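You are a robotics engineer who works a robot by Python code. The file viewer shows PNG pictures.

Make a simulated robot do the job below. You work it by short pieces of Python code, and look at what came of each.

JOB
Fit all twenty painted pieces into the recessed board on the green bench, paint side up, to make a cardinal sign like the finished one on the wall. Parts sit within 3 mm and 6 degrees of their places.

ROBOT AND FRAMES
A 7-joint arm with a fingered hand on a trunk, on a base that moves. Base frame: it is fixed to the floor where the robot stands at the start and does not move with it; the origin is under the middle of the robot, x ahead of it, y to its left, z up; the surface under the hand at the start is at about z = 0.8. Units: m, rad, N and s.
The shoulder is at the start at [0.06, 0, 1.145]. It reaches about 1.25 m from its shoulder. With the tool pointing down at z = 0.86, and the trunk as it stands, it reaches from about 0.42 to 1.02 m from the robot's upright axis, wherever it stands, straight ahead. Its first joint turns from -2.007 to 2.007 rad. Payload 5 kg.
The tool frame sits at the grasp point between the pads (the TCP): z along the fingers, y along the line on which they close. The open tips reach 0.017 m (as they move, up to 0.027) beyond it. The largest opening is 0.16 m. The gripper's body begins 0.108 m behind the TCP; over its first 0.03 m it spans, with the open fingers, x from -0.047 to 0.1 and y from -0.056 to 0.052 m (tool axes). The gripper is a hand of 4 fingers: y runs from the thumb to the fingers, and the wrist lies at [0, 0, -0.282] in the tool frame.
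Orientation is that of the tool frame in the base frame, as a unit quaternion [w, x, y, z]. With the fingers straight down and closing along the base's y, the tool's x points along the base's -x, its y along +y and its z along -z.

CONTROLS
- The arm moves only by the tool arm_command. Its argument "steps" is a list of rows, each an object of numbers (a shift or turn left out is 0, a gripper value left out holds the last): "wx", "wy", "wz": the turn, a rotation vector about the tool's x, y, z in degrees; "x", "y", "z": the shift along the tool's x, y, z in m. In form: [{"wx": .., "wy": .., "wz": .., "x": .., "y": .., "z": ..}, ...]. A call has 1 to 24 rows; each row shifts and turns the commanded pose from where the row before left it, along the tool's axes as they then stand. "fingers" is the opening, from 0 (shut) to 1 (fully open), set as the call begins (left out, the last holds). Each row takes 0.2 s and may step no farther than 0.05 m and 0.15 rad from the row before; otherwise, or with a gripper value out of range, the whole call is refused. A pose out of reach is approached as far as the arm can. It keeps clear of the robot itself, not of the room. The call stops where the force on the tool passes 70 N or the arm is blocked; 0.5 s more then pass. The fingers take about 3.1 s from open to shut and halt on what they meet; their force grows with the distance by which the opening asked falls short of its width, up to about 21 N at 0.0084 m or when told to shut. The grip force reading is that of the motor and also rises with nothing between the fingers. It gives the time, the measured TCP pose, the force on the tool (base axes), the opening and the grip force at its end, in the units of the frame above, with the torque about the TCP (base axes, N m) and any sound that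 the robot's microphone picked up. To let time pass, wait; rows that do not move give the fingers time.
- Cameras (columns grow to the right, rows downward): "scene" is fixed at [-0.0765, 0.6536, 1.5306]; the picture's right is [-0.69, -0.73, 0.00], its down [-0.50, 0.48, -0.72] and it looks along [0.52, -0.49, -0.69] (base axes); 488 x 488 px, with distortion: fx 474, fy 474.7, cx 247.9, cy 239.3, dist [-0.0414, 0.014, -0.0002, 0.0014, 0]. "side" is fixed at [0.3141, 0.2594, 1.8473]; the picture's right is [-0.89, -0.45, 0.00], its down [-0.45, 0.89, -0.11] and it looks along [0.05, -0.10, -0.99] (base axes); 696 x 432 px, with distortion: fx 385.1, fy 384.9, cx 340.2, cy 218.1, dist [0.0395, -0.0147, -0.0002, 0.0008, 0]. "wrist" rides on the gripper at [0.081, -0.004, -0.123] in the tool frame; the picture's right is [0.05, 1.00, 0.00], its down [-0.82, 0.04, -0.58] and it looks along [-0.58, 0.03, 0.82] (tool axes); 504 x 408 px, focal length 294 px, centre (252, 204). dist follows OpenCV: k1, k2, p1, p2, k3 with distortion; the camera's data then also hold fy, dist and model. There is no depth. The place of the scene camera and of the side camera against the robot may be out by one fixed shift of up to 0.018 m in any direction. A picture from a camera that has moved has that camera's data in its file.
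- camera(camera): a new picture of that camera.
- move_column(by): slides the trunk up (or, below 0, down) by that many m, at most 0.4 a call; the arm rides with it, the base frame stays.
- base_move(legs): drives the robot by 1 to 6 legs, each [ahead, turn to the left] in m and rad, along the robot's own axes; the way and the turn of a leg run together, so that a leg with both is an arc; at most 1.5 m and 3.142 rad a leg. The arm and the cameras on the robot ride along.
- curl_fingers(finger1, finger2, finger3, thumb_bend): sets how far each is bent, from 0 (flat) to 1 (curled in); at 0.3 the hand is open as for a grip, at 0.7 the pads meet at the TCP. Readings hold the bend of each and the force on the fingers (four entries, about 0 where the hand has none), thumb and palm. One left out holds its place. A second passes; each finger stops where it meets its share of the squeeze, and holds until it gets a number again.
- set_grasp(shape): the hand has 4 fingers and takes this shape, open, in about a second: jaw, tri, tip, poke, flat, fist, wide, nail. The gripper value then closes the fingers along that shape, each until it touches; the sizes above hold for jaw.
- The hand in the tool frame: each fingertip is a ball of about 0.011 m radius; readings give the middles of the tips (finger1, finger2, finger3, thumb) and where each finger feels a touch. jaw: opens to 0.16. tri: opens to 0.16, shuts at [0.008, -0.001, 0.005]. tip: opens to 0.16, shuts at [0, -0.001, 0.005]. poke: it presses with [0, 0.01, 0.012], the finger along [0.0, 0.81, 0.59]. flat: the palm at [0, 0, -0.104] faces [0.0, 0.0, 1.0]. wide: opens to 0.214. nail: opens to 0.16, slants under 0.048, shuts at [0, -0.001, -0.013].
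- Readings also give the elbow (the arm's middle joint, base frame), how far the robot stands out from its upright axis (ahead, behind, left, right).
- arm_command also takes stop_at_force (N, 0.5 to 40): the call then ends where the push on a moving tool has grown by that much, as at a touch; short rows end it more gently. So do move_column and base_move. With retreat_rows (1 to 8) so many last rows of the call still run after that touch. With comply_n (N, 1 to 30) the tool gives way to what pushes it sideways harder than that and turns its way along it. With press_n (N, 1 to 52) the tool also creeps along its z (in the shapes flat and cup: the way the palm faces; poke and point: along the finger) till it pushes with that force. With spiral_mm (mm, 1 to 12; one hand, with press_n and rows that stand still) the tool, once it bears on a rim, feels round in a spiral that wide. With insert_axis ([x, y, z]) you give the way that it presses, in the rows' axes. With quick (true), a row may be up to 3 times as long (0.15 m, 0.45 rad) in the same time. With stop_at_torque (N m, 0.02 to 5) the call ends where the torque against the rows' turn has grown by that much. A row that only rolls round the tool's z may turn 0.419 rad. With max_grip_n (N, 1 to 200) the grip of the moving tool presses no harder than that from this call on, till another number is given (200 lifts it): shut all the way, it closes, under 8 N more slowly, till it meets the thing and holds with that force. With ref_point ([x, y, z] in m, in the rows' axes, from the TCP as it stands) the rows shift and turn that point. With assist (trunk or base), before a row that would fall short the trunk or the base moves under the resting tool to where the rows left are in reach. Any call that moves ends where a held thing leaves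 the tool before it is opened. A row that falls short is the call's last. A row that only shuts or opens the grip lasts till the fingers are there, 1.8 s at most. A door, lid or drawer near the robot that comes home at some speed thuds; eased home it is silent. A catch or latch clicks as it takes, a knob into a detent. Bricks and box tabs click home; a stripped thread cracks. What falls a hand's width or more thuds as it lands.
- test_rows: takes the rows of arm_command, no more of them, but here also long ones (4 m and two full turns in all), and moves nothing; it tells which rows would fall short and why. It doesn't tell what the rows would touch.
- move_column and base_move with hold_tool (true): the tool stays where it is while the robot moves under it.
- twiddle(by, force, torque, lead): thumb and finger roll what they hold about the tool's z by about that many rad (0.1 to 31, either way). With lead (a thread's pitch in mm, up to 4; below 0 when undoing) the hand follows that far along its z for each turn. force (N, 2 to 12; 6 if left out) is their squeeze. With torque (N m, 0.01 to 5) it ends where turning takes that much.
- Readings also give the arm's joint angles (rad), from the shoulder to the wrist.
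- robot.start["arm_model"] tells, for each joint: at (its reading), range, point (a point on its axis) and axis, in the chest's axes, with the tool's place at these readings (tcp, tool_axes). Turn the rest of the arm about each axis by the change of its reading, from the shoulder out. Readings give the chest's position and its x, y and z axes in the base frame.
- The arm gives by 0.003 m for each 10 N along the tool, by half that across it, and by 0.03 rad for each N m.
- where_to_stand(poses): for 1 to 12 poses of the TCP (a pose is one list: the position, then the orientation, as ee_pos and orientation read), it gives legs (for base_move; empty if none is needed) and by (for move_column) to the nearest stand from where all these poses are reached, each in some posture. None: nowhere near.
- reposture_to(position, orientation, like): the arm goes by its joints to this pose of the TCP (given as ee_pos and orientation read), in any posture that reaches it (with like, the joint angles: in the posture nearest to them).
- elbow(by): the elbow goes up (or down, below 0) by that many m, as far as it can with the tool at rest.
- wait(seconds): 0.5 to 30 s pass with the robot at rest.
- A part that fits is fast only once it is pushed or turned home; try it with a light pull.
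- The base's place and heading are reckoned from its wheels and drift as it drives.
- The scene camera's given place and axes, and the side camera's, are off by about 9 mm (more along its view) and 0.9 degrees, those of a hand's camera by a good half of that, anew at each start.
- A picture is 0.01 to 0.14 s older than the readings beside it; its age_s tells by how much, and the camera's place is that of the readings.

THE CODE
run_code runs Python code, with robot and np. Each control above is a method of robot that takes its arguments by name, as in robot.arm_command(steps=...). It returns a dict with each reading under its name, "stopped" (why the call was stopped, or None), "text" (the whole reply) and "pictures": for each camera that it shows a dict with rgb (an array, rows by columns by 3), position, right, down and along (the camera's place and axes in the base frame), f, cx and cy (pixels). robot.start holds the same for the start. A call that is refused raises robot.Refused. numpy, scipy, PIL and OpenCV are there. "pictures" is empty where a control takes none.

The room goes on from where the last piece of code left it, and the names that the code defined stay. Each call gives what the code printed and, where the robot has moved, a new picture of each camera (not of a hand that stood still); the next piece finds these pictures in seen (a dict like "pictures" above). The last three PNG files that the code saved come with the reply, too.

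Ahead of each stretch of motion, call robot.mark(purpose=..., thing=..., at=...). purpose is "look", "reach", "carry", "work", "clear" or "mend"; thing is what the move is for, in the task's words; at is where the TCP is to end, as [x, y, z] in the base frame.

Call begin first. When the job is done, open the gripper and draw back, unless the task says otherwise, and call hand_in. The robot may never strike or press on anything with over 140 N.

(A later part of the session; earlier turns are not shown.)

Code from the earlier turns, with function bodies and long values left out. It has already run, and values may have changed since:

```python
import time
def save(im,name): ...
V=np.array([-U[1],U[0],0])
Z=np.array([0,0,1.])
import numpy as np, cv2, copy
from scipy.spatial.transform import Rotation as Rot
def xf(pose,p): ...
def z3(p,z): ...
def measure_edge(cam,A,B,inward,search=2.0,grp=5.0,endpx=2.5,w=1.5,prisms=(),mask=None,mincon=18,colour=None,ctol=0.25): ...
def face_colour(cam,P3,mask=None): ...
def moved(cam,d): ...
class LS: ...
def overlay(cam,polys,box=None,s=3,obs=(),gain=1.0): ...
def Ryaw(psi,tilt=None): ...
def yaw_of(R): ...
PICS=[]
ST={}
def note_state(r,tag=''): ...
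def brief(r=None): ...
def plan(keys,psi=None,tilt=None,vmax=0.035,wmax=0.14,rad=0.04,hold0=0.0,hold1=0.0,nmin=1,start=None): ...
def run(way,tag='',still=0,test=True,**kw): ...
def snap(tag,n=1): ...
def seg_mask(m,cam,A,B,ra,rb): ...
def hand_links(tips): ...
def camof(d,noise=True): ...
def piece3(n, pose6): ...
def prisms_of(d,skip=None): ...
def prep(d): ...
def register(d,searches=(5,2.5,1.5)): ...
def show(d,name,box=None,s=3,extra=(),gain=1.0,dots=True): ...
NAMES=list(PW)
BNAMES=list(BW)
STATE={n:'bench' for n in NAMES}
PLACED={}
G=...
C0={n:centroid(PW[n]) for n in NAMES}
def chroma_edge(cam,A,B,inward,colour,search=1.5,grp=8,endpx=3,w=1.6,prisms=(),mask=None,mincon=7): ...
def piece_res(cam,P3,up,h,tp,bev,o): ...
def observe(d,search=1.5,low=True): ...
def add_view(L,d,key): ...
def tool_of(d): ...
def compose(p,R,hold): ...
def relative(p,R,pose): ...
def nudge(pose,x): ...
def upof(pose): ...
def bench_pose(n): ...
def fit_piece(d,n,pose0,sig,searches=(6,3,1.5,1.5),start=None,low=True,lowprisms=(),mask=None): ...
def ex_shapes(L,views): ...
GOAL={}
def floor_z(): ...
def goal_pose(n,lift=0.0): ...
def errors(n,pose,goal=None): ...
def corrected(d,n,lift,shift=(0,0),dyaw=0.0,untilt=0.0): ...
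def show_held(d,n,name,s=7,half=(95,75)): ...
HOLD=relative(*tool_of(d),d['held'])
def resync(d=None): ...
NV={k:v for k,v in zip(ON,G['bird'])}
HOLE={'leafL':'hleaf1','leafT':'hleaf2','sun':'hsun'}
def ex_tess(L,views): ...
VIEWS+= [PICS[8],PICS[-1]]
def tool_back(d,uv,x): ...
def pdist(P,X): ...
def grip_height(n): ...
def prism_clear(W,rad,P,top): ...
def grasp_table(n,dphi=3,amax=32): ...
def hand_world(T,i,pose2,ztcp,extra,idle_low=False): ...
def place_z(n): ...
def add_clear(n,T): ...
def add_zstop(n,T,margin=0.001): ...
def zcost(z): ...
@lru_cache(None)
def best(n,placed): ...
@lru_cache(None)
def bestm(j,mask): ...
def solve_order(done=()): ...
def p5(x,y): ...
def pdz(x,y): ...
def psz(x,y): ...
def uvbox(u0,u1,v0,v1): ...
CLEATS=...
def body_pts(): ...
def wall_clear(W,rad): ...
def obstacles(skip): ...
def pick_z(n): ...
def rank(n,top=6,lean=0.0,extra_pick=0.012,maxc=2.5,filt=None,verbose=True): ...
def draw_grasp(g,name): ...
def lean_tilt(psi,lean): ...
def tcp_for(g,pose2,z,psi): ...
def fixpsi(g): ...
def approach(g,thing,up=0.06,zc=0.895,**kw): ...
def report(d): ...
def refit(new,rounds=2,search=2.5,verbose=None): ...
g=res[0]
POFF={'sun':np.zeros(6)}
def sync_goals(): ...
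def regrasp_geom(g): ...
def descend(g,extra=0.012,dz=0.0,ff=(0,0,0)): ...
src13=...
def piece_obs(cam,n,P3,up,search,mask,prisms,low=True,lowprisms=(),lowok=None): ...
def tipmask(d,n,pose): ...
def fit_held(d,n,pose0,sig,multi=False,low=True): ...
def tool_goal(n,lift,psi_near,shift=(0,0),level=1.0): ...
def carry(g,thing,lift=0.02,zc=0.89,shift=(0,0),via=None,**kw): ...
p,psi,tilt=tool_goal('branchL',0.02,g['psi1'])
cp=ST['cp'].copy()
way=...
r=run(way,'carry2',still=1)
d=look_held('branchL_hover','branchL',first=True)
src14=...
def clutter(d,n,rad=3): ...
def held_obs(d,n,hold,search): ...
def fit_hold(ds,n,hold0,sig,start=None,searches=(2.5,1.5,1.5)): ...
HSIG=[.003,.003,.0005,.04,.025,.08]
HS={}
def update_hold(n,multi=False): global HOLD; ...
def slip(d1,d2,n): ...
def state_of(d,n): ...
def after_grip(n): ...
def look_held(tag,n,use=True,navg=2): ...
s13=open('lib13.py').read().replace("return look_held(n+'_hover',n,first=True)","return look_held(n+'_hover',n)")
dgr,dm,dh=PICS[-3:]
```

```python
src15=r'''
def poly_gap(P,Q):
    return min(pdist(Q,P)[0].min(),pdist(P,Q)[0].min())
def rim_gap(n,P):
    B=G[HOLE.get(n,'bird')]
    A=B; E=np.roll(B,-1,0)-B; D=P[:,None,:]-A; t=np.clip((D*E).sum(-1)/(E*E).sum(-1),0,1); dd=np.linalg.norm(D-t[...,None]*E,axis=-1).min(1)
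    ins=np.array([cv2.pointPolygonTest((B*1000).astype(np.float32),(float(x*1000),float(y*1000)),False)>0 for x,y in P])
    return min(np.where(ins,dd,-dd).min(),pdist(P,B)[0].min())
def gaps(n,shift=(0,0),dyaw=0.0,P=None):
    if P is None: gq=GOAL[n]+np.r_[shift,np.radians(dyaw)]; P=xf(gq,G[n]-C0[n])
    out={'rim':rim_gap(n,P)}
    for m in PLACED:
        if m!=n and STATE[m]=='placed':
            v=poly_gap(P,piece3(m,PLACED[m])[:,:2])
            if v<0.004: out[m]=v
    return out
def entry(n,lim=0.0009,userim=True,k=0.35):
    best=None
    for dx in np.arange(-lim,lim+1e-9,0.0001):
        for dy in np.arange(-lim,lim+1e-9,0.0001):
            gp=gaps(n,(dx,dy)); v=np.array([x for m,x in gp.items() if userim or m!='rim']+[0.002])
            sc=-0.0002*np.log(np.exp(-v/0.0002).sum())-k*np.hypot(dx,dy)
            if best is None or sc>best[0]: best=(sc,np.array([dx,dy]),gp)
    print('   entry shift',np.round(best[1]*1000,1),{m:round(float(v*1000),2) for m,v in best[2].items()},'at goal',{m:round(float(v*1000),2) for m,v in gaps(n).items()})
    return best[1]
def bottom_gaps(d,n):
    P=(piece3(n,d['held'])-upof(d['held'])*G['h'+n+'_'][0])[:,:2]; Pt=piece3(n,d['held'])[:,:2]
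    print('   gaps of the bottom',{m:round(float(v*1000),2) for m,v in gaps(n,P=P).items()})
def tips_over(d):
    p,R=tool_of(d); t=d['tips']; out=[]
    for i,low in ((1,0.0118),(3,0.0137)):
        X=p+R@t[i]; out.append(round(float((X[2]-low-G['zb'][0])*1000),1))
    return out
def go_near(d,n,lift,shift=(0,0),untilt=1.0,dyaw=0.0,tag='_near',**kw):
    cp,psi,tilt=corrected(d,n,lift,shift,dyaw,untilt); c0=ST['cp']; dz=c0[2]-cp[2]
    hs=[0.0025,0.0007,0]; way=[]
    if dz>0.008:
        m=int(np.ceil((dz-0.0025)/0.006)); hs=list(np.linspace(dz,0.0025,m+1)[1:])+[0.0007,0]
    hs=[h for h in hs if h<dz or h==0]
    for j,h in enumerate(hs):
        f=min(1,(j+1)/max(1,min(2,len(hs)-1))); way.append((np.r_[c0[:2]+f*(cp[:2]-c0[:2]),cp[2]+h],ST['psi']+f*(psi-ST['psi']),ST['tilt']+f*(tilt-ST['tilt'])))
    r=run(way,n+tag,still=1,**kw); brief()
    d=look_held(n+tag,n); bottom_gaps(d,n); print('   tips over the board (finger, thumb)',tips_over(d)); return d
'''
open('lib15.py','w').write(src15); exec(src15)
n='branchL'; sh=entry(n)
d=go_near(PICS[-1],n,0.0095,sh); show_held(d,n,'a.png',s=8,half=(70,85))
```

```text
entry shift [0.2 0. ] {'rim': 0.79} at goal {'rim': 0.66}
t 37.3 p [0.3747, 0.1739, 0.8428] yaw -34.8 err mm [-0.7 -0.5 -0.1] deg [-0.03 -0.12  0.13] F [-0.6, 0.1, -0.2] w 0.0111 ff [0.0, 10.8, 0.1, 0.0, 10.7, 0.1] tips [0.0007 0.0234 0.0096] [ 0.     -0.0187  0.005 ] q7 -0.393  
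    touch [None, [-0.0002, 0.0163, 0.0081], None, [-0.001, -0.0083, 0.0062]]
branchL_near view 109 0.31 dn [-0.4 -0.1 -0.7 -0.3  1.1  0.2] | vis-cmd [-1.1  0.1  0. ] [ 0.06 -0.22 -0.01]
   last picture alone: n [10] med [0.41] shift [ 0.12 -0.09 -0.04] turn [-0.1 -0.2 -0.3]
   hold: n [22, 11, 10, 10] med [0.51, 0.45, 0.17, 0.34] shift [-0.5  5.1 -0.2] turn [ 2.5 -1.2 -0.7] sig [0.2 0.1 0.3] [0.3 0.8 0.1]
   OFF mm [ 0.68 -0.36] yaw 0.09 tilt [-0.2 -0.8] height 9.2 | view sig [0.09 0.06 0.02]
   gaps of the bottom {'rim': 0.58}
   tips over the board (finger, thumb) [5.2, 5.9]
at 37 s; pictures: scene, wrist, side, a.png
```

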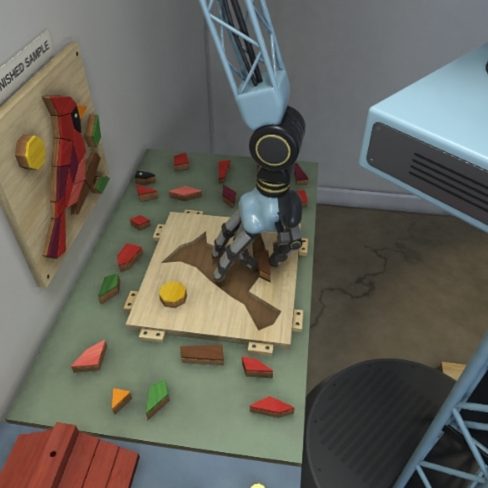

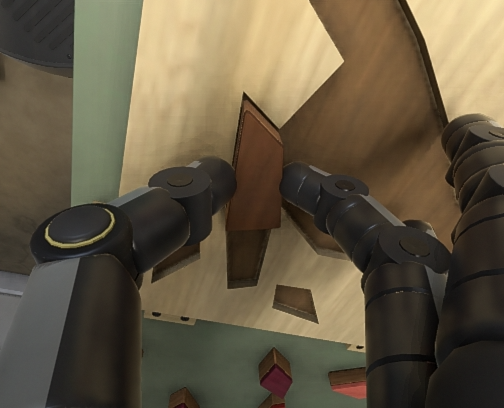

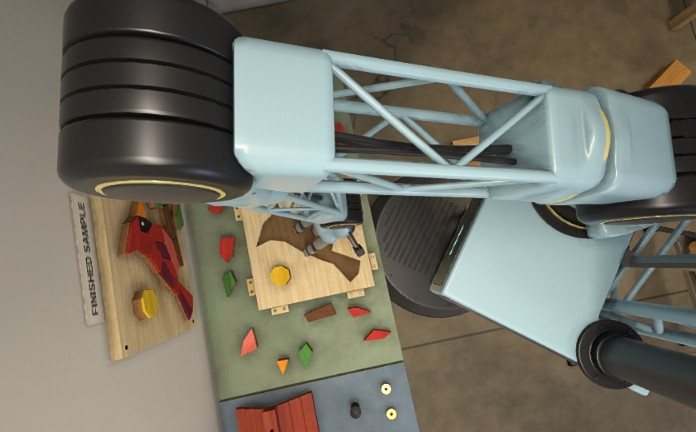

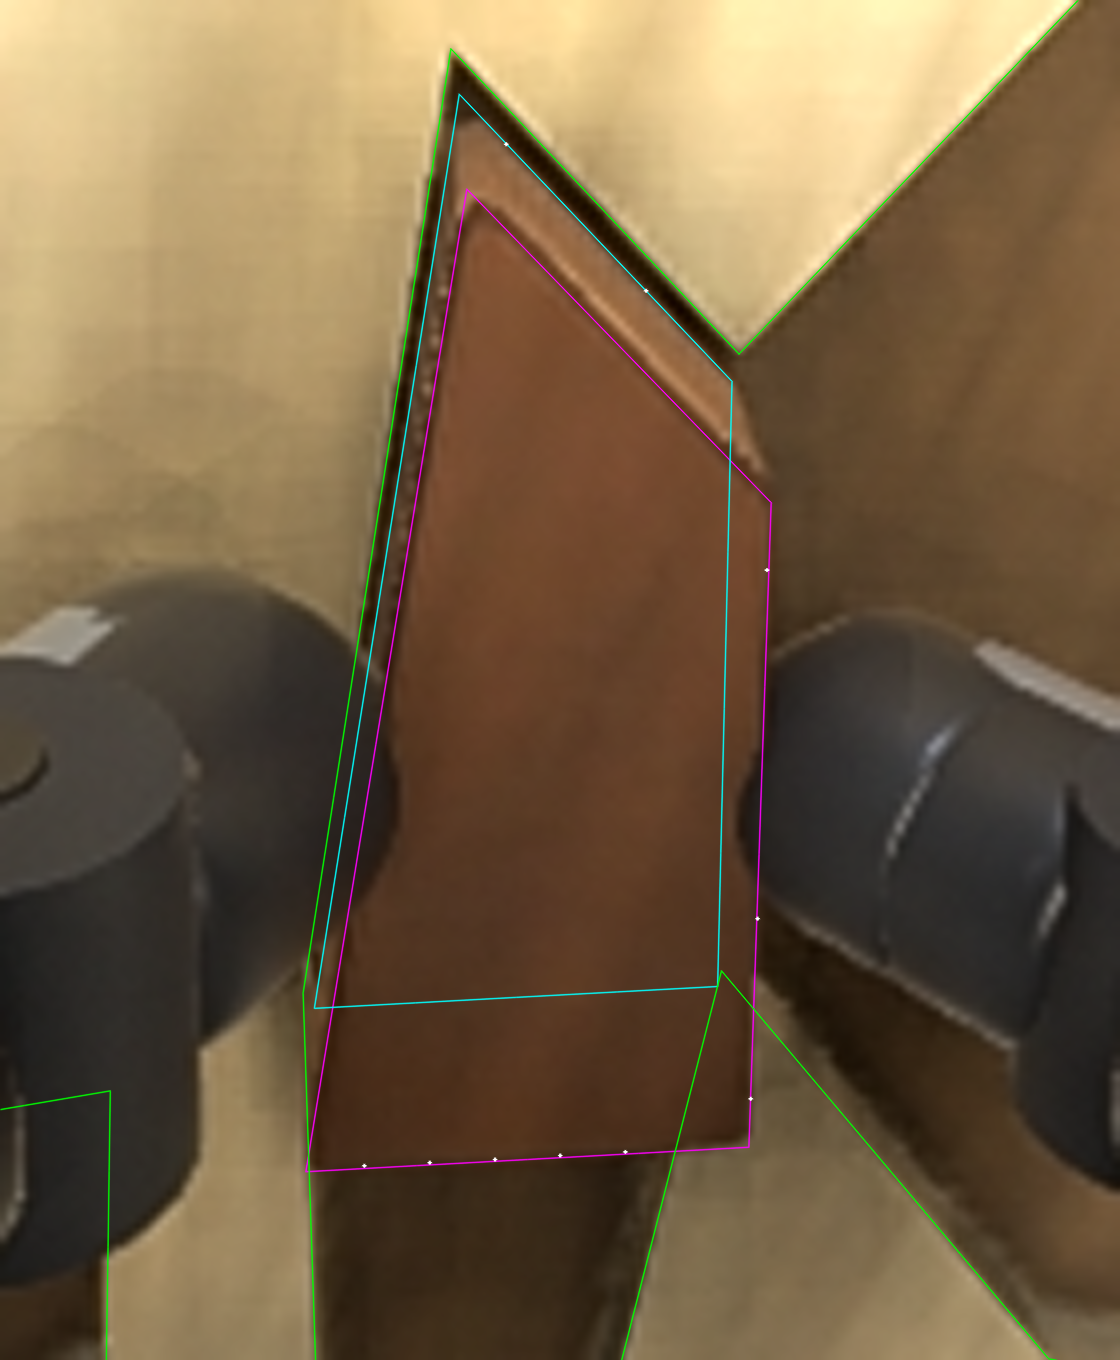

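```python
src16=r'''
def insert(d,n,lift,shift=(0,0),final=None,step=0.0014,force=3.5,dyaw=0.0):
    e,yw,tl,hz=errors(n,d['held']); cp,psi,tilt=corrected(d,n,lift,shift,dyaw); c0=ST['cp']; dz=c0[2]-cp[2]
    m=max(2,int(np.ceil(dz/step))); way=[(np.r_[cp[:2],c0[2]-min(0.0003,dz/3)],psi,tilt)]
    for j in range(m):
        xy=cp[:2] if final is None else cp[:2]+(np.array(final)-np.array(shift))*np.clip((j+1-0.6*m)/(0.4*m),0,1)
        way.append((np.r_[xy,c0[2]-dz*(j+1)/m],psi,tilt))
    r=run(way,n+' in',stop_at_force=force,still=2); brief(); print('   mean force',r.get('mean force'))
    d=look_held(n+'_in',n,use=False); bottom_gaps(d,n); print('   tips over the board (finger, thumb)',tips_over(d))
    if r['stopped']: 
        k=ST['cp'].copy(); ST['cp'][2]=(tool_of(d)[0][2]+ST['p'][2])/2-0.0003; d['cp']=ST['cp'].copy()
    return d
def check_placed(d,n,pose0=None,tight=False):
    pose0=goal_pose(n) if pose0 is None else pose0; m=tipmask(d,n,pose0); out=[]
    for dx,dy in ((0,0),(.001,0),(-.001,0),(0,.001),(0,-.001)):
        ps,o,info=fit_piece(d,n,pose0,[.002,.002,.002,.04,.04,.04],searches=(4,2.5,1.5,1.5),low=False,mask=m,start=np.r_[dx,dy,0,0,0,0])
        if info['n']: out.append((float(np.sum(1/(1+(info['r']/1.5)**2))),ps,o,info))
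    _,ps,o,info=max(out,key=lambda a:a[0]); e,yw,tl,hz=errors(n,ps)
    print('   free fit: n',info['n'],'med %.2f'%info['med'],'off',np.round(e,2),'yaw %.2f'%yw,'tilt',np.round(tl,1),'height %.1f'%hz,'sig',np.round(info['sig'][:3]*1000,1),np.round(np.degrees(info['sig'][3:]),1))
    x0=np.r_[e/1000,0,0,0,np.radians(yw)]
    ps,o,info=fit_piece(d,n,goal_pose(n),[.002,.002,.00002,.0002,.0002,.04],searches=(2.5,1.5,1.5),low=False,mask=m,start=x0); e,yw,tl,hz=errors(n,ps)
    print('   flat fit: n',info['n'],'med %.2f'%info['med'],'off',np.round(e,2),'yaw %.2f'%yw,'sig',np.round(info['sig'][:2]*1000,2))
    POFF[n]=np.r_[e/1000,0,0,0,np.radians(yw)]; PLACED[n]=nudge(goal_pose(n),POFF[n]); d['pobs']=o
    print('   gaps',{m:round(float(v*1000),2) for m,v in gaps(n,P=piece3(n,PLACED[n])[:,:2]).items()})
    return ps
def show_placed(d,n,name,s=7,half=(95,80)):
    cam=camof(d); c=cam.proj(PLACED[n][:3]-[0,0,0.005])
    polys=[(z3(G[k],G['zb'][0]),(0,255,0)) for k in BNAMES]+[(piece3(k,PLACED[k]),(255,255,0) if k!=n else (255,0,255)) for k in PLACED]
    save(overlay(cam,polys,(c[0]-half[0],c[1]-half[1],c[0]+half[0],c[1]+half[1]),s,[d['pobs']] if 'pobs' in d else [],gain=1.2),name)
def release(g,thing,extra=0.006,**kw):
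    n=g['n']; t=ST['tips']; half=max(t[1][1]+0.001,-t[3][1]-0.001)   # the opening is symmetric about y=-0.001
    w=max(g['w'],2*half-0.019)+extra
    robot.mark(purpose='clear',thing=thing,at=[float(ST['cp'][0]),float(ST['cp'][1]),0.89])
    r=robot.arm_command(steps=[dict(x=0.0)],fingers=w/0.16,**kw); note_state(r,n+' open'); print('   open to',round(w,4)); brief(); print('   bend',r['bend'])
    STATE[n]='placed'; PLACED[n]=goal_pose(n); d=snap(n+'_free',3); register(d,(4,2,1.5)); report(d)
    if r['stopped']: resync(d)
    check_placed(d,n); return d
'''
open('lib16.py','w').write(src16); exec(src16)
d=insert(PICS[-1],n,0.0043,(0.0001,0)); show_held(d,n,'a.png',s=8,half=(70,85))
```

```text
t 38.9 p [0.3732, 0.1742, 0.8384] yaw -34.8 err mm [-1.6 -0.6  0.4] deg [-0.06 -0.23  0.22] F [-0.2, -0.4, -0.3] w 0.0115 ff [0.0, 12.4, 0.0, 0.0, 12.2, 0.0] tips [0.0007 0.0234 0.0096] [-0.0012 -0.0183  0.0049] q7 -0.391  
    touch [None, [-0.0003, 0.0165, 0.0084], None, [-0.0014, -0.0094, 0.0051]]
   mean force [-0.26, 0.29, 0.04]
branchL_in view 112 0.36 dn [ 0.   0.4  0.8 -1.5  1.  -0.8] | vis-cmd [-1.7  0.3  0.8] [ 0.06 -0.24  0.08]
   last picture alone: n [9] med [0.43] shift [-0.27  0.53 -0.01] turn [ 0.1 -0.  -0.2]
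   OFF mm [-0.58  0.2 ] yaw 0.09 tilt [-0.2 -0.8] height 5.1 | view sig [0.09 0.06 0.02]
   gaps of the bottom {'rim': 0.42}
   tips over the board (finger, thumb) [1.1, 1.9]
at 39 s; pictures: scene, wrist, side, a.png
```

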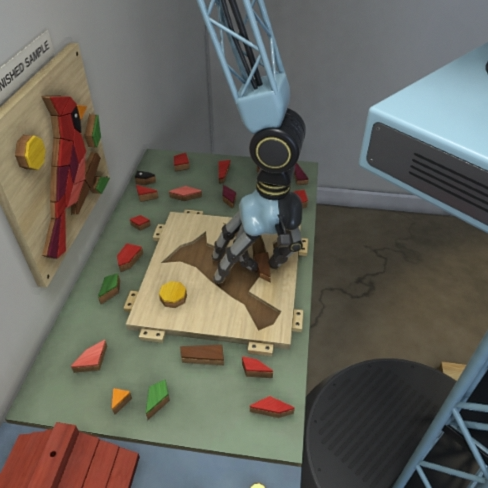

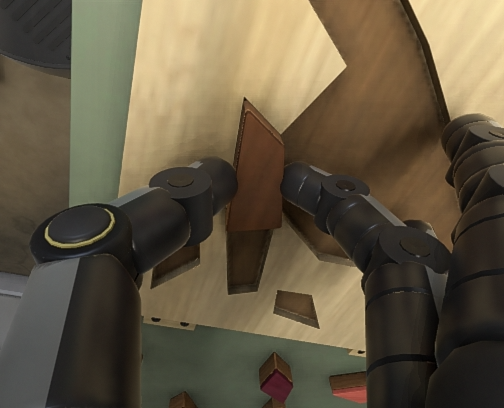

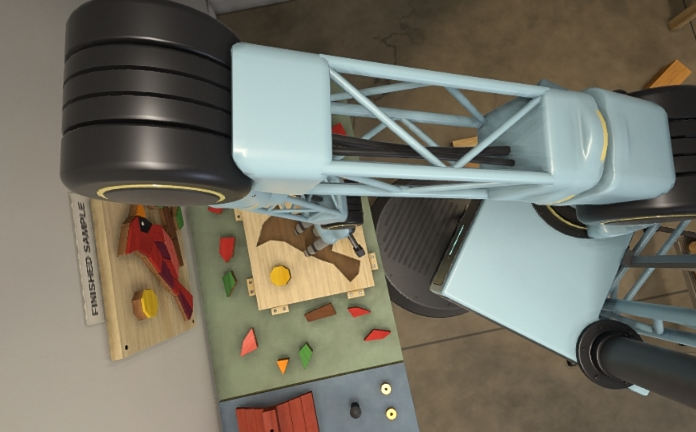

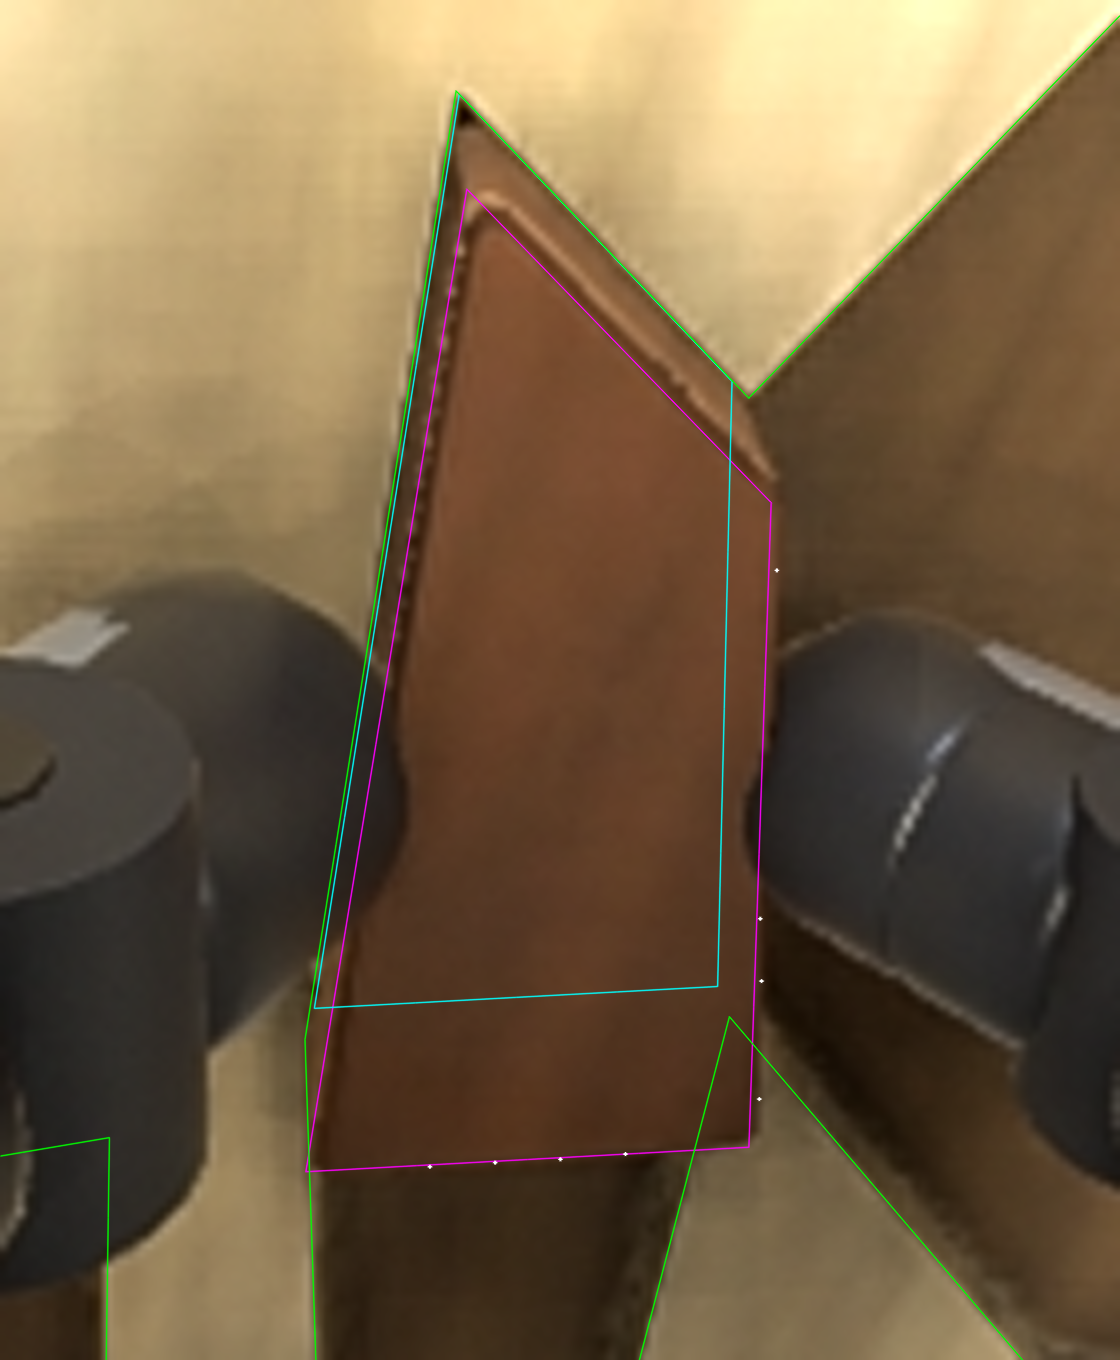

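```python
d=release(g,'left brown branch piece'); show_placed(d,n,'a.png')
```

```text
open to 0.0358
t 40.6 p [0.3732, 0.1742, 0.8384] yaw -34.9 err mm [-1.6 -0.6  0.4] deg [ 0.05 -0.27  0.11] F [-0.7, 0.2, -0.5] w 0.0364 ff [0.0, 0.1, 0.1, 0.0, 0.0, 0.1] tips [-0.0003  0.0295  0.0063] [-0.0001 -0.031   0.0043] q7 -0.391  
   bend [0.02, 0.61, 0.03, 0.61]
branchL_free view 131 0.39 dn [ 0.1  0.4  0.8 -1.5  0.3 -0.9] | vis-cmd [-1.8  0.3  0.8] [ 0.04 -0.23  0.07]
   free fit: n 14 med 0.38 off [0.4  0.01] yaw -0.19 tilt [ 0.3 -0.4] height 0.2 sig [1.3 0.6 1.6] [1.4 1.7 0.4]
   flat fit: n 14 med 0.28 off [ 0.48 -0.17] yaw -0.22 sig [0.07 0.05]
   gaps {'rim': 0.72}
at 41 s; pictures: scene, wrist, side, a.png
```

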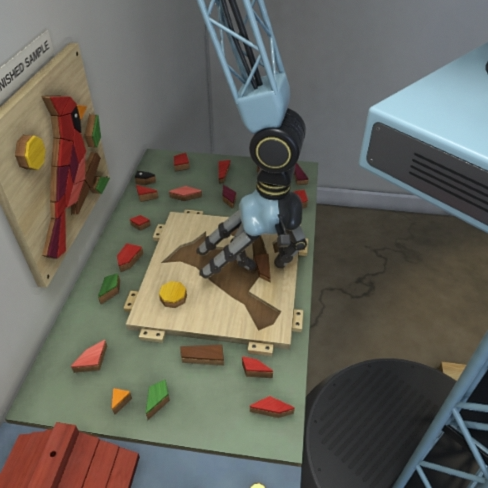

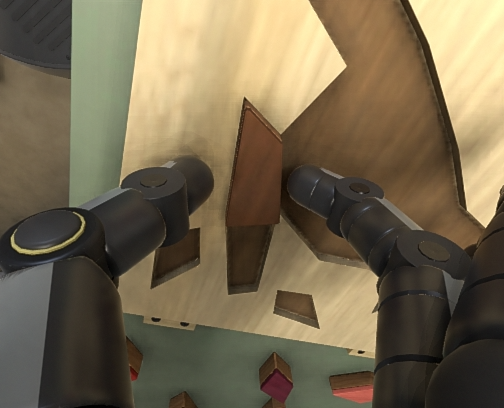

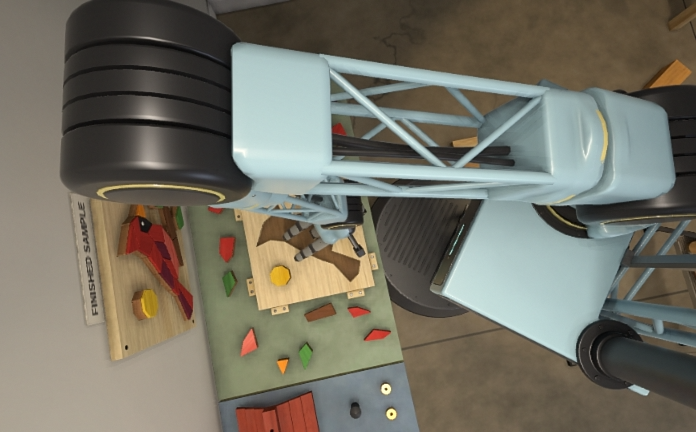

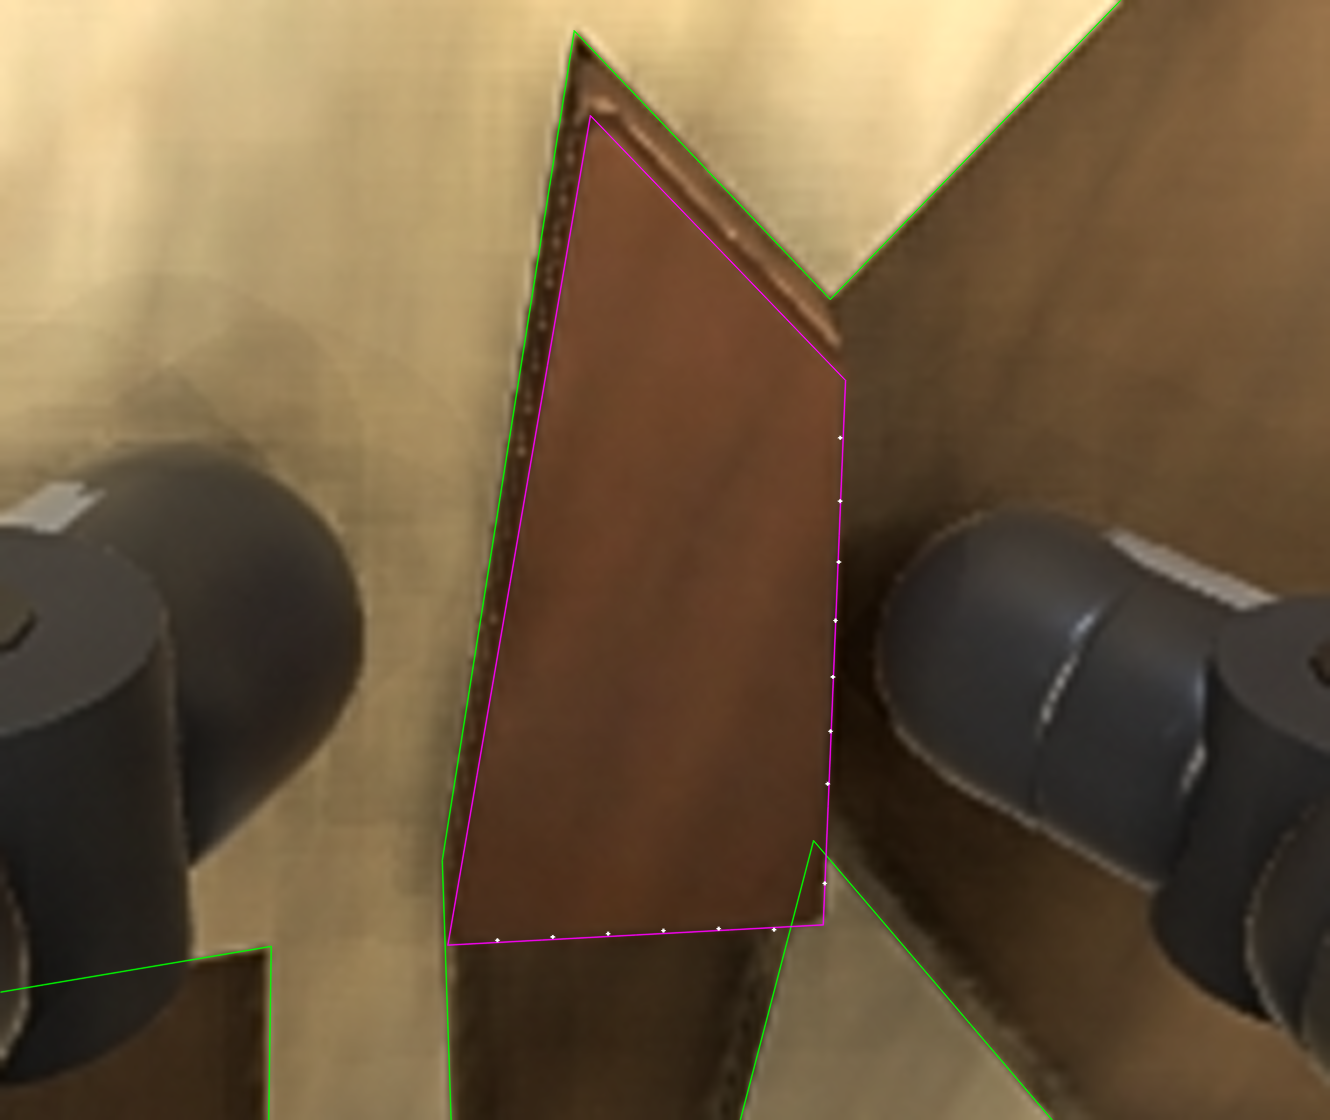

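```python
src17=r'''
EPOCH={n:0 for n in NAMES}
def placed3(n,p,g,po,ztop):
    return z3(xf(g+po,p-C0[n]),ztop)
_observe_bench=observe if not hasattr(observe,'w') else _observe_bench
def observe(d,search=1.5,low=True):
    _observe_bench(d,search,low); cam=camof(d); d.setdefault('epoch',dict(EPOCH))
    for n in NAMES:
        if d['state'][n]=='placed' and 'po'+n in G and d['epoch'][n]==EPOCH[n]:
            o=piece_obs(cam,n,piece3(n,PLACED[n]),Z,min(search,3),d['mask'],prisms_of(d,n),False)
            if len(o): d['obs']['pl:'+n]=o
observe.w=True
_add_view=add_view if not hasattr(add_view,'w') else _add_view
def add_view(L,d,key):
    _add_view(L,d,key); c0=d['cam']; cache={}
    def cf(he,dn):
        k=(he.tobytes(),dn.tobytes())
        if k not in cache:
            if len(cache)>40: cache.clear()
            cache[k]=moved(moved(c0,he),dn)
        return cache[k]
    for k,o in d['obs'].items():
        if k.startswith('pl:') and d['epoch'][k[3:]]==EPOCH[k[3:]]:
            n=k[3:]
            def f(he,dn,po,zb,dp,o=o,n=n,p=G[n].copy(),g=G['g'+n+'_'].copy(),h=G['h'+n+'_'][0]):
                return piece_res(cf(he,dn),placed3(n,p,g,po,zb[0]-dp[0]+h),Z,h,G['tp'][0],G['bev'][0],o)/1.5
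            L.add(['he',key,'po'+n,'zb','dep'],f,tag=(key,k))
add_view.w=True
def ex_placed(L,views):
    for n in NAMES:
        if 'po'+n in G: L.prior('po'+n,G['po'+n],[.001,.001,.03])
def sync_goals():
    for n in NAMES: GOAL[n]=G['g'+n+'_']
    for k in NV: NV[k]=G['nv'+k]
    for n in NAMES:
        if 'po'+n in G: po=G['po'+n]; POFF[n]=np.r_[po[:2],0,0,0,po[2]]; PLACED[n]=nudge(goal_pose(n),POFF[n])
def set_placed(n,new_epoch=False,d=None):
    G['po'+n]=POFF[n][[0,1,5]].copy()
    if new_epoch: EPOCH[n]+=1
    if d is not None: d.setdefault('epoch',dict(EPOCH)); d['epoch'][n]=EPOCH[n]
def list_placed():
    for n in NAMES:
        if STATE[n]=='placed': print('  ',n,np.round(G['po'+n][:2]*1000,2),round(np.degrees(G['po'+n][2]),2),{m:round(float(v*1000),1) for m,v in gaps(n,P=piece3(n,PLACED[n])[:,:2]).items()})
def ex_held(L,views):
    for i,d in enumerate(views):
        if d.get('hobs') is None or len(d['hobs'])<14 or not d['tag'].endswith(('_grip','_hover','_hover2')): continue
        n=[k for k in NAMES if d['state'][k]=='hand'][0]; L.p['hp',i]=np.zeros(6); L.prior(('hp',i),np.zeros(6),[.003,.003,.0007,.015,.015,.05])
        def f(x,p,h,tp,cam=camof(d),pose0=d['held'].copy(),o=d['hobs'],n=n):
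            ps=nudge(pose0,x); P=z3(p-C0[n],0)@Rot.from_rotvec(ps[3:]).as_matrix().T+ps[:3]
            return piece_res(cam,P,upof(ps),h[0],tp[0],G['bev'][0],o)/1.5
        L.add([('hp',i),n,'h'+n+'_','tp'],f)
EXTRA=[ex_shapes,ex_held,ex_tess,ex_placed]
'''
open('lib17.py','w').write(src17); exec(src17)
s16=open('lib16.py').read().replace("check_placed(d,n); return d","check_placed(d,n); set_placed(n,d=d); return d"); open('lib16.py','w').write(s16); exec(s16)
set_placed('sun'); set_placed('branchL')
t0=time.time(); L=refit([v for v in VIEWS if v['state']['sun']=='placed']+[PICS[-1]],rounds=2,search=2); print(time.time()-t0,L.sig('dep')); list_placed()
# inner edges of the open tips
for d in [x for x in PICS if x['tag'] in('branchL_free','branchL_low','sun_done','branchL_pre')]:
    im=d['cam'].img; out=[]
    for i,sg in ((1,-1),(3,1)):
        cam=camof(d); p,R=tool_of(d); c=cam.proj(p+R@(d['tips'][i]+[0,sg*0.0115,0])); y=int(c[1]-2); xs=np.arange(int(c[0])-8,int(c[0])+9)
        pr=im[y-2:y+3,xs].mean(0); gq=np.linalg.norm(np.diff(pr,axis=0),axis=1); j=gq.argmax(); out.append(tool_back(d,[xs[j]+.5,y],0.0)[1])
    print(d['tag'],np.round(np.array(out)*1000,1),'middle %.1f'%(np.mean(out)*1000),'width %.1f'%((out[0]-out[1])*1000),d['w'])
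res=rank('tailM'); draw_grasp(res[0],'a.png')
```

```text
he [ 0.0012  0.0036  0.0037  0.0033  0.0034 -0.0016] [0.0004 0.0004 0.0004 0.0008 0.0009 0.001 ]
zt [0.8009] zb [0.8174] dep [0.0073] tp [0.0045] bias [0.0709]
sun_done [-0.9  0.8 -0.1  0.5 -1.9  0.5] 160 0.36
branchL_pre [ 0.6 -0.5  0.5  2.4 -0.5 -1.1] 143 0.33
branchL_low [-0.4  0.8  0.3  1.9 -0.9  1. ] 147 0.4
branchL_mid [-2.1 -0.3  0.3 -0.7 -0.3 -0.3] 173 0.43
branchL_hover [ 0.6  0.2  0.3  0.   0.9 -0.6] 131 0.2
branchL_free [-0.1  0.3  0.7 -2.   0.6 -0.7] 169 0.25
gaps [0.0006] [0.0001] worst shape [(0.6, 'bird'), (0.6, 'breast'), (0.8, 'branchR'), (0.9, 'branchL')]
12.877090692520142 [0.0001]
   branchL [ 0.17 -0.17] -0.16 {'rim': 0.5}
   sun [0.72 0.37] -0.81 {'rim': -0.2}
sun_done [ 25.  -28.7] middle -1.9 width 53.7 0.0575
branchL_pre [ 29.7 -28.2] middle 0.7 width 57.9 0.0576
branchL_low [ 20.1 -17.6] middle 1.3 width 37.7 0.0369
branchL_free [ 16.4 -17.7] middle -0.7 width 34.1 0.0364
2.02 psi -210 -> -191 a 12 com 0 w 21.7 vd 32 28 zs 3.6 {'pick_wall': 345, 'pick': 17, 'pick_hi': 121, 'pick_lo': 106, 'place_wall': 208, 'place_hi': 22, 'place_lo': 7}
2.03 psi -210 -> -191 a 12 com 1 w 21.5 vd 33 29 zs 3.6 {'pick_wall': 345, 'pick': 17, 'pick_hi': 122, 'pick_lo': 107, 'place_wall': 209, 'place_hi': 22, 'place_lo': 8}
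2.07 psi -210 -> -191 a 12 com 1 w 22.0 vd 31 27 zs 3.6 {'pick_wall': 345, 'pick': 17, 'pick_hi': 121, 'pick_lo': 106, 'place_wall': 207, 'place_hi': 22, 'place_lo': 7}
2.09 psi -210 -> -191 a 12 com 2 w 21.2 vd 34 30 zs 3.6 {'pick_wall': 344, 'pick': 17, 'pick_hi': 122, 'pick_lo': 107, 'place_wall': 209, 'place_hi': 22, 'place_lo': 8}
2.17 psi -210 -> -191 a 12 com 2 w 22.3 vd 30 26 zs 3.6 {'pick_wall': 346, 'pick': 17, 'pick_hi': 120, 'pick_lo': 105, 'place_wall': 207, 'place_hi': 22, 'place_lo': 7}
2.21 psi -210 -> -191 a 12 com 3 w 20.9 vd 35 31 zs 3.6 {'pick_wall': 344, 'pick': 16, 'pick_hi': 122, 'pick_lo': 108, 'place_wall': 210, 'place_hi': 21, 'place_lo': 8}
at 41 s; pictures: a.png
```

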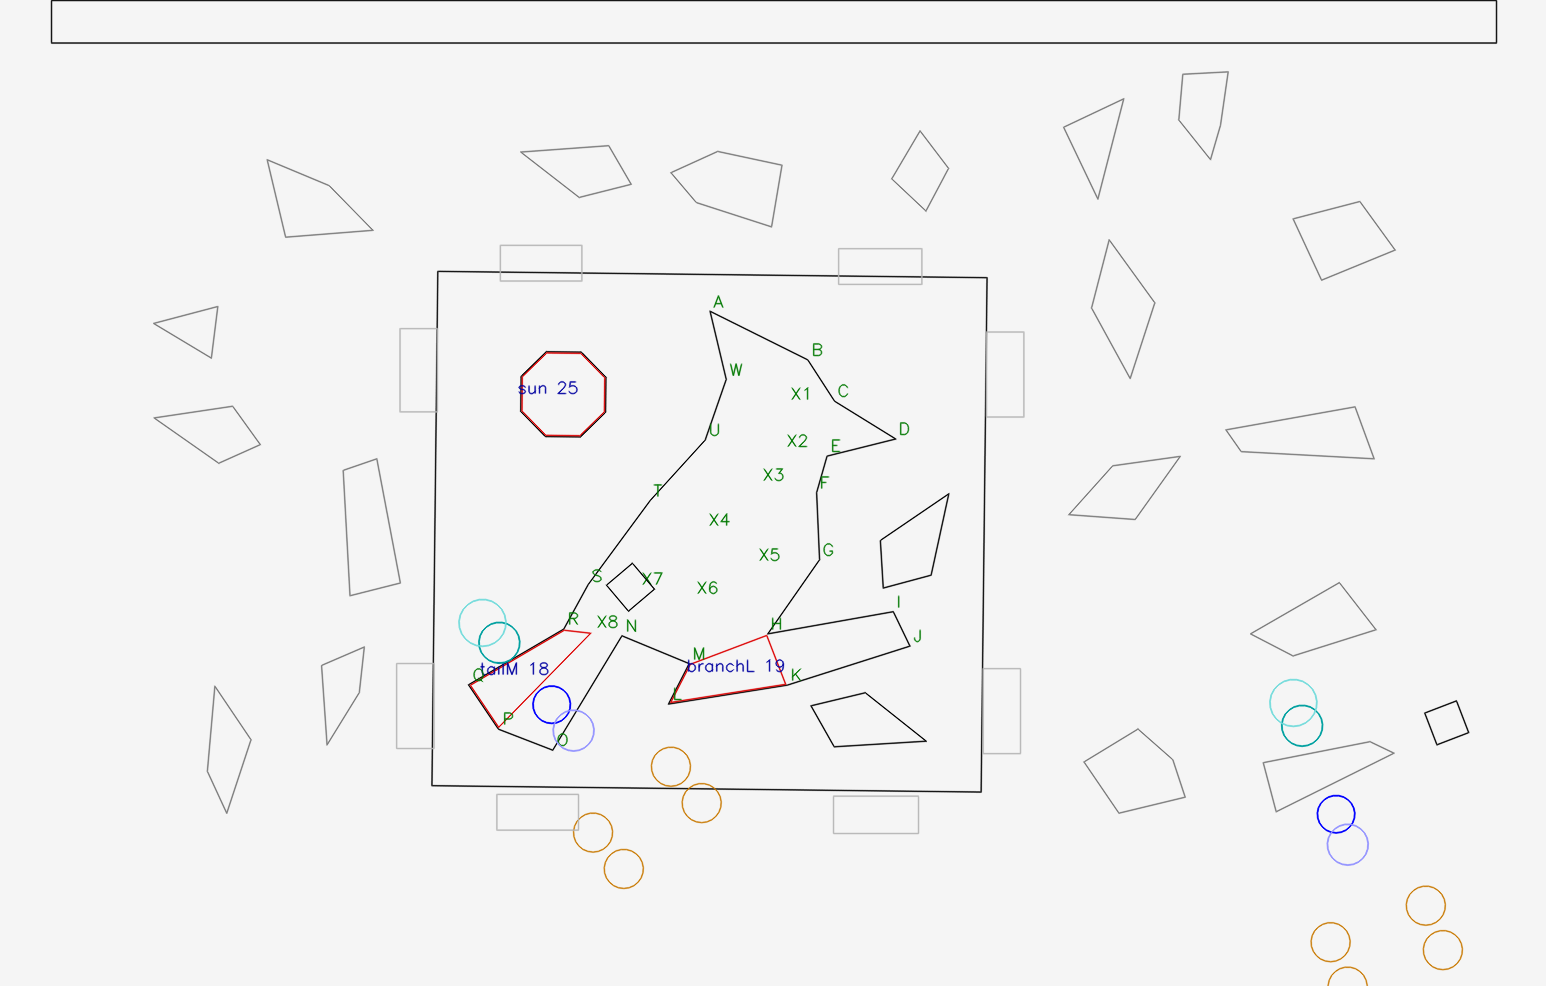

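```python
d=PICS[6]; print('sun edges in the tool frame',tool_back(d,[199.6,185],0.0),tool_back(d,[301.6,185],0.0))
YMID=0.0005
s=open('lib12.py').read().replace("((s['t1'][0]+s['t2'][0])/2+0.001)","((s['t1'][0]+s['t2'][0])/2-YMID)"); s=s[s.index('def regrasp_geom'):]; open('lib12.py','w').write(s); exec(s)
CLEATS=[c+0.0035*V[:2] for c in CLEATS]
g=res[0]; n=g['n']
robot.mark(purpose='clear',thing='left brown branch piece',at=[float(ST['cp'][0]),float(ST['cp'][1]),0.895])
d=approach(g,'maroon tail piece')
L=refit([d],rounds=2,search=3); report(d); show(d,'a.png'); print(G['h'+n+'_'],ST['r']['joint angles'])
```

```text
sun edges in the tool frame [ 0.     -0.0239  0.0014] [0.    0.027 0.006]
t 46.5 p [0.5506, -0.1287, 0.8832] yaw 149.7 err mm [ 0.7 -0.1  0.3] deg [-0.17 -0.19 -0.27] F [-0.1, 0.9, 0.4] w 0.0364 ff [0.0, 0.1, 0.1, 0.1, 0.0, 0.1] tips [-0.0003  0.0295  0.0063] [-0.0001 -0.031   0.0043] q7 0.871  
tailM_pre view 94 0.98 dn [-2.1  0.5  0.3 -0.3 -2.8 -2. ] | vis-cmd [-0.6  1.1  0.3] [ 0.11 -0.25 -0.19]
he [ 0.0005  0.0038  0.0036  0.0034  0.0028 -0.0012] [0.0003 0.0003 0.0003 0.0007 0.0009 0.001 ]
zt [0.8009] zb [0.8175] dep [0.0074] tp [0.0045] bias [0.0886]
tailM_pre [-0.4  0.1 -0.   0.3 -2.1 -1.9] 111 0.51
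gaps [0.0007] [0.] worst shape [(0.7, 'breast'), (0.8, 'wingD'), (0.9, 'branchR'), (1.0, 'branchL')]
tailM_pre view 94 0.98 dn [-0.4  0.1 -0.   0.3 -2.1 -1.9] | vis-cmd [-0.9 -0.8  0.3] [ 0.06 -0.27 -0.17]
[0.0182] [0.185, 0.99, -0.08, 2.108, 0.998, 0.08, 0.871]
at 46 s; pictures: scene, wrist, side, a.png
```

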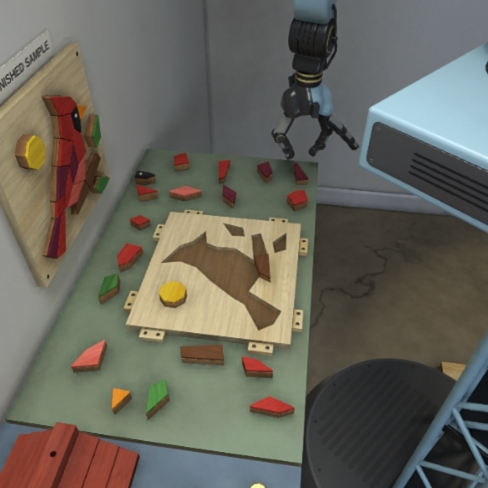

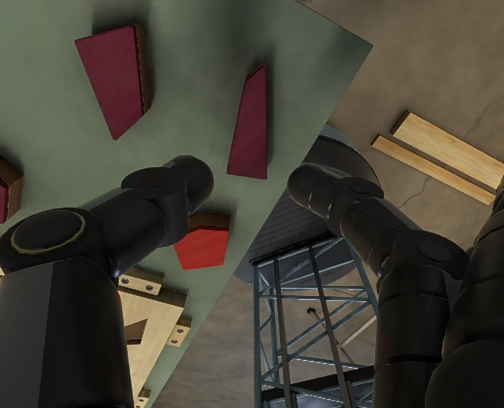

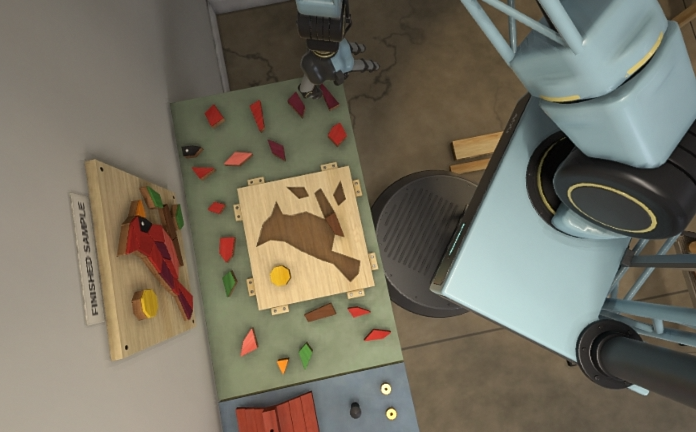

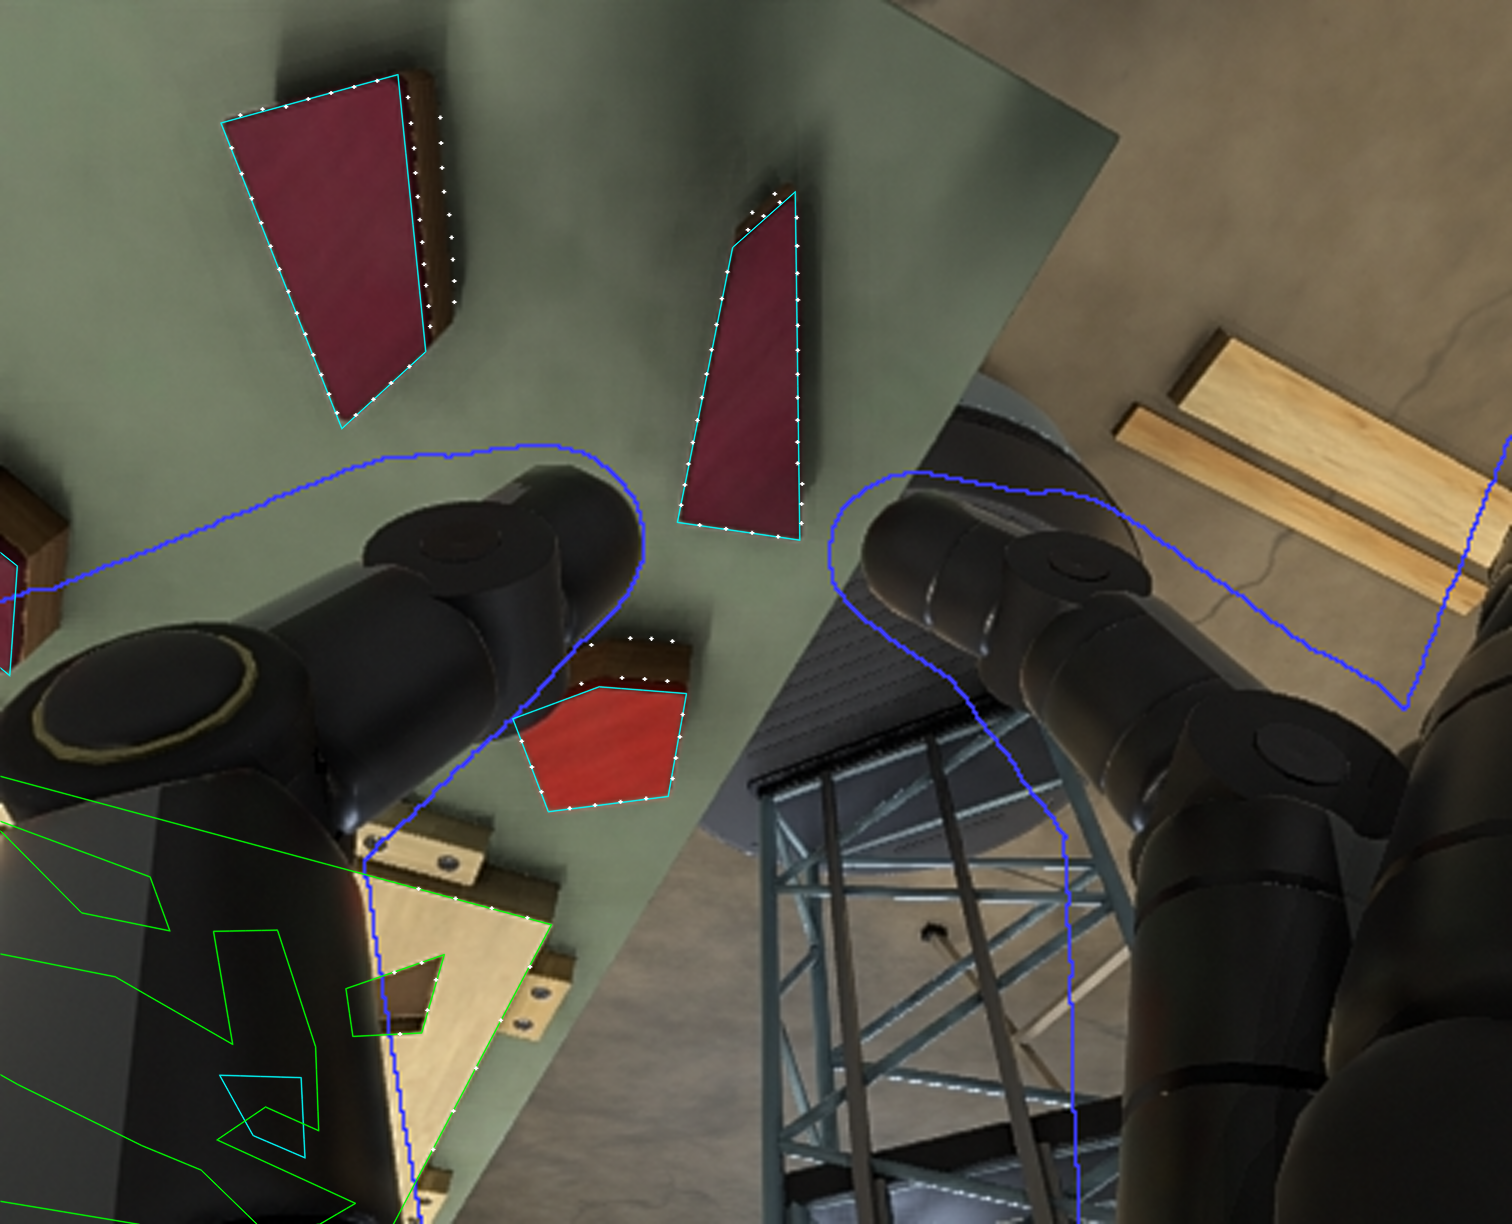

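```python
YMID=0.0012
def handmask(d):
    cam=camof(d); p,R=tool_of(d); m=np.zeros(cam.img.shape[:2],np.uint8)
    for A,B,ra,rb in hand_links(d['tips']): seg_mask(m,cam,p+R@A,p+R@B,ra+.0015,rb+.0025)
    return m>0
d=descend(g); show(d,'a.png',(100,60,420,300),4,gain=1.5)
```

```text
pinch: w 21.9 angle 12 com 0.4
t 48.3 p [0.5512, -0.1282, 0.8245] yaw 149.9 err mm [ 0.1 -0.3  1.4] deg [-0.17 -0.19 -0.13] F [-1.0, 0.5, -0.2] w 0.0344 ff [0.0, 0.0, 0.0, 0.0, 0.0, 0.0] tips [-0.0006  0.0283  0.0058] [ 0.0003 -0.0307  0.0034] q7 0.845  
tailM_low view 91 0.49 dn [ 0.1  0.1  0.2  2.1 -1.5 -0.2] | vis-cmd [-0.8  0.1  2.2] [-0.04 -0.29 -0.18]
   off the wanted grasp (tool axes) mm [-0.8  0.3 -2.2]
at 48 s; pictures: scene, wrist, side, a.png
```

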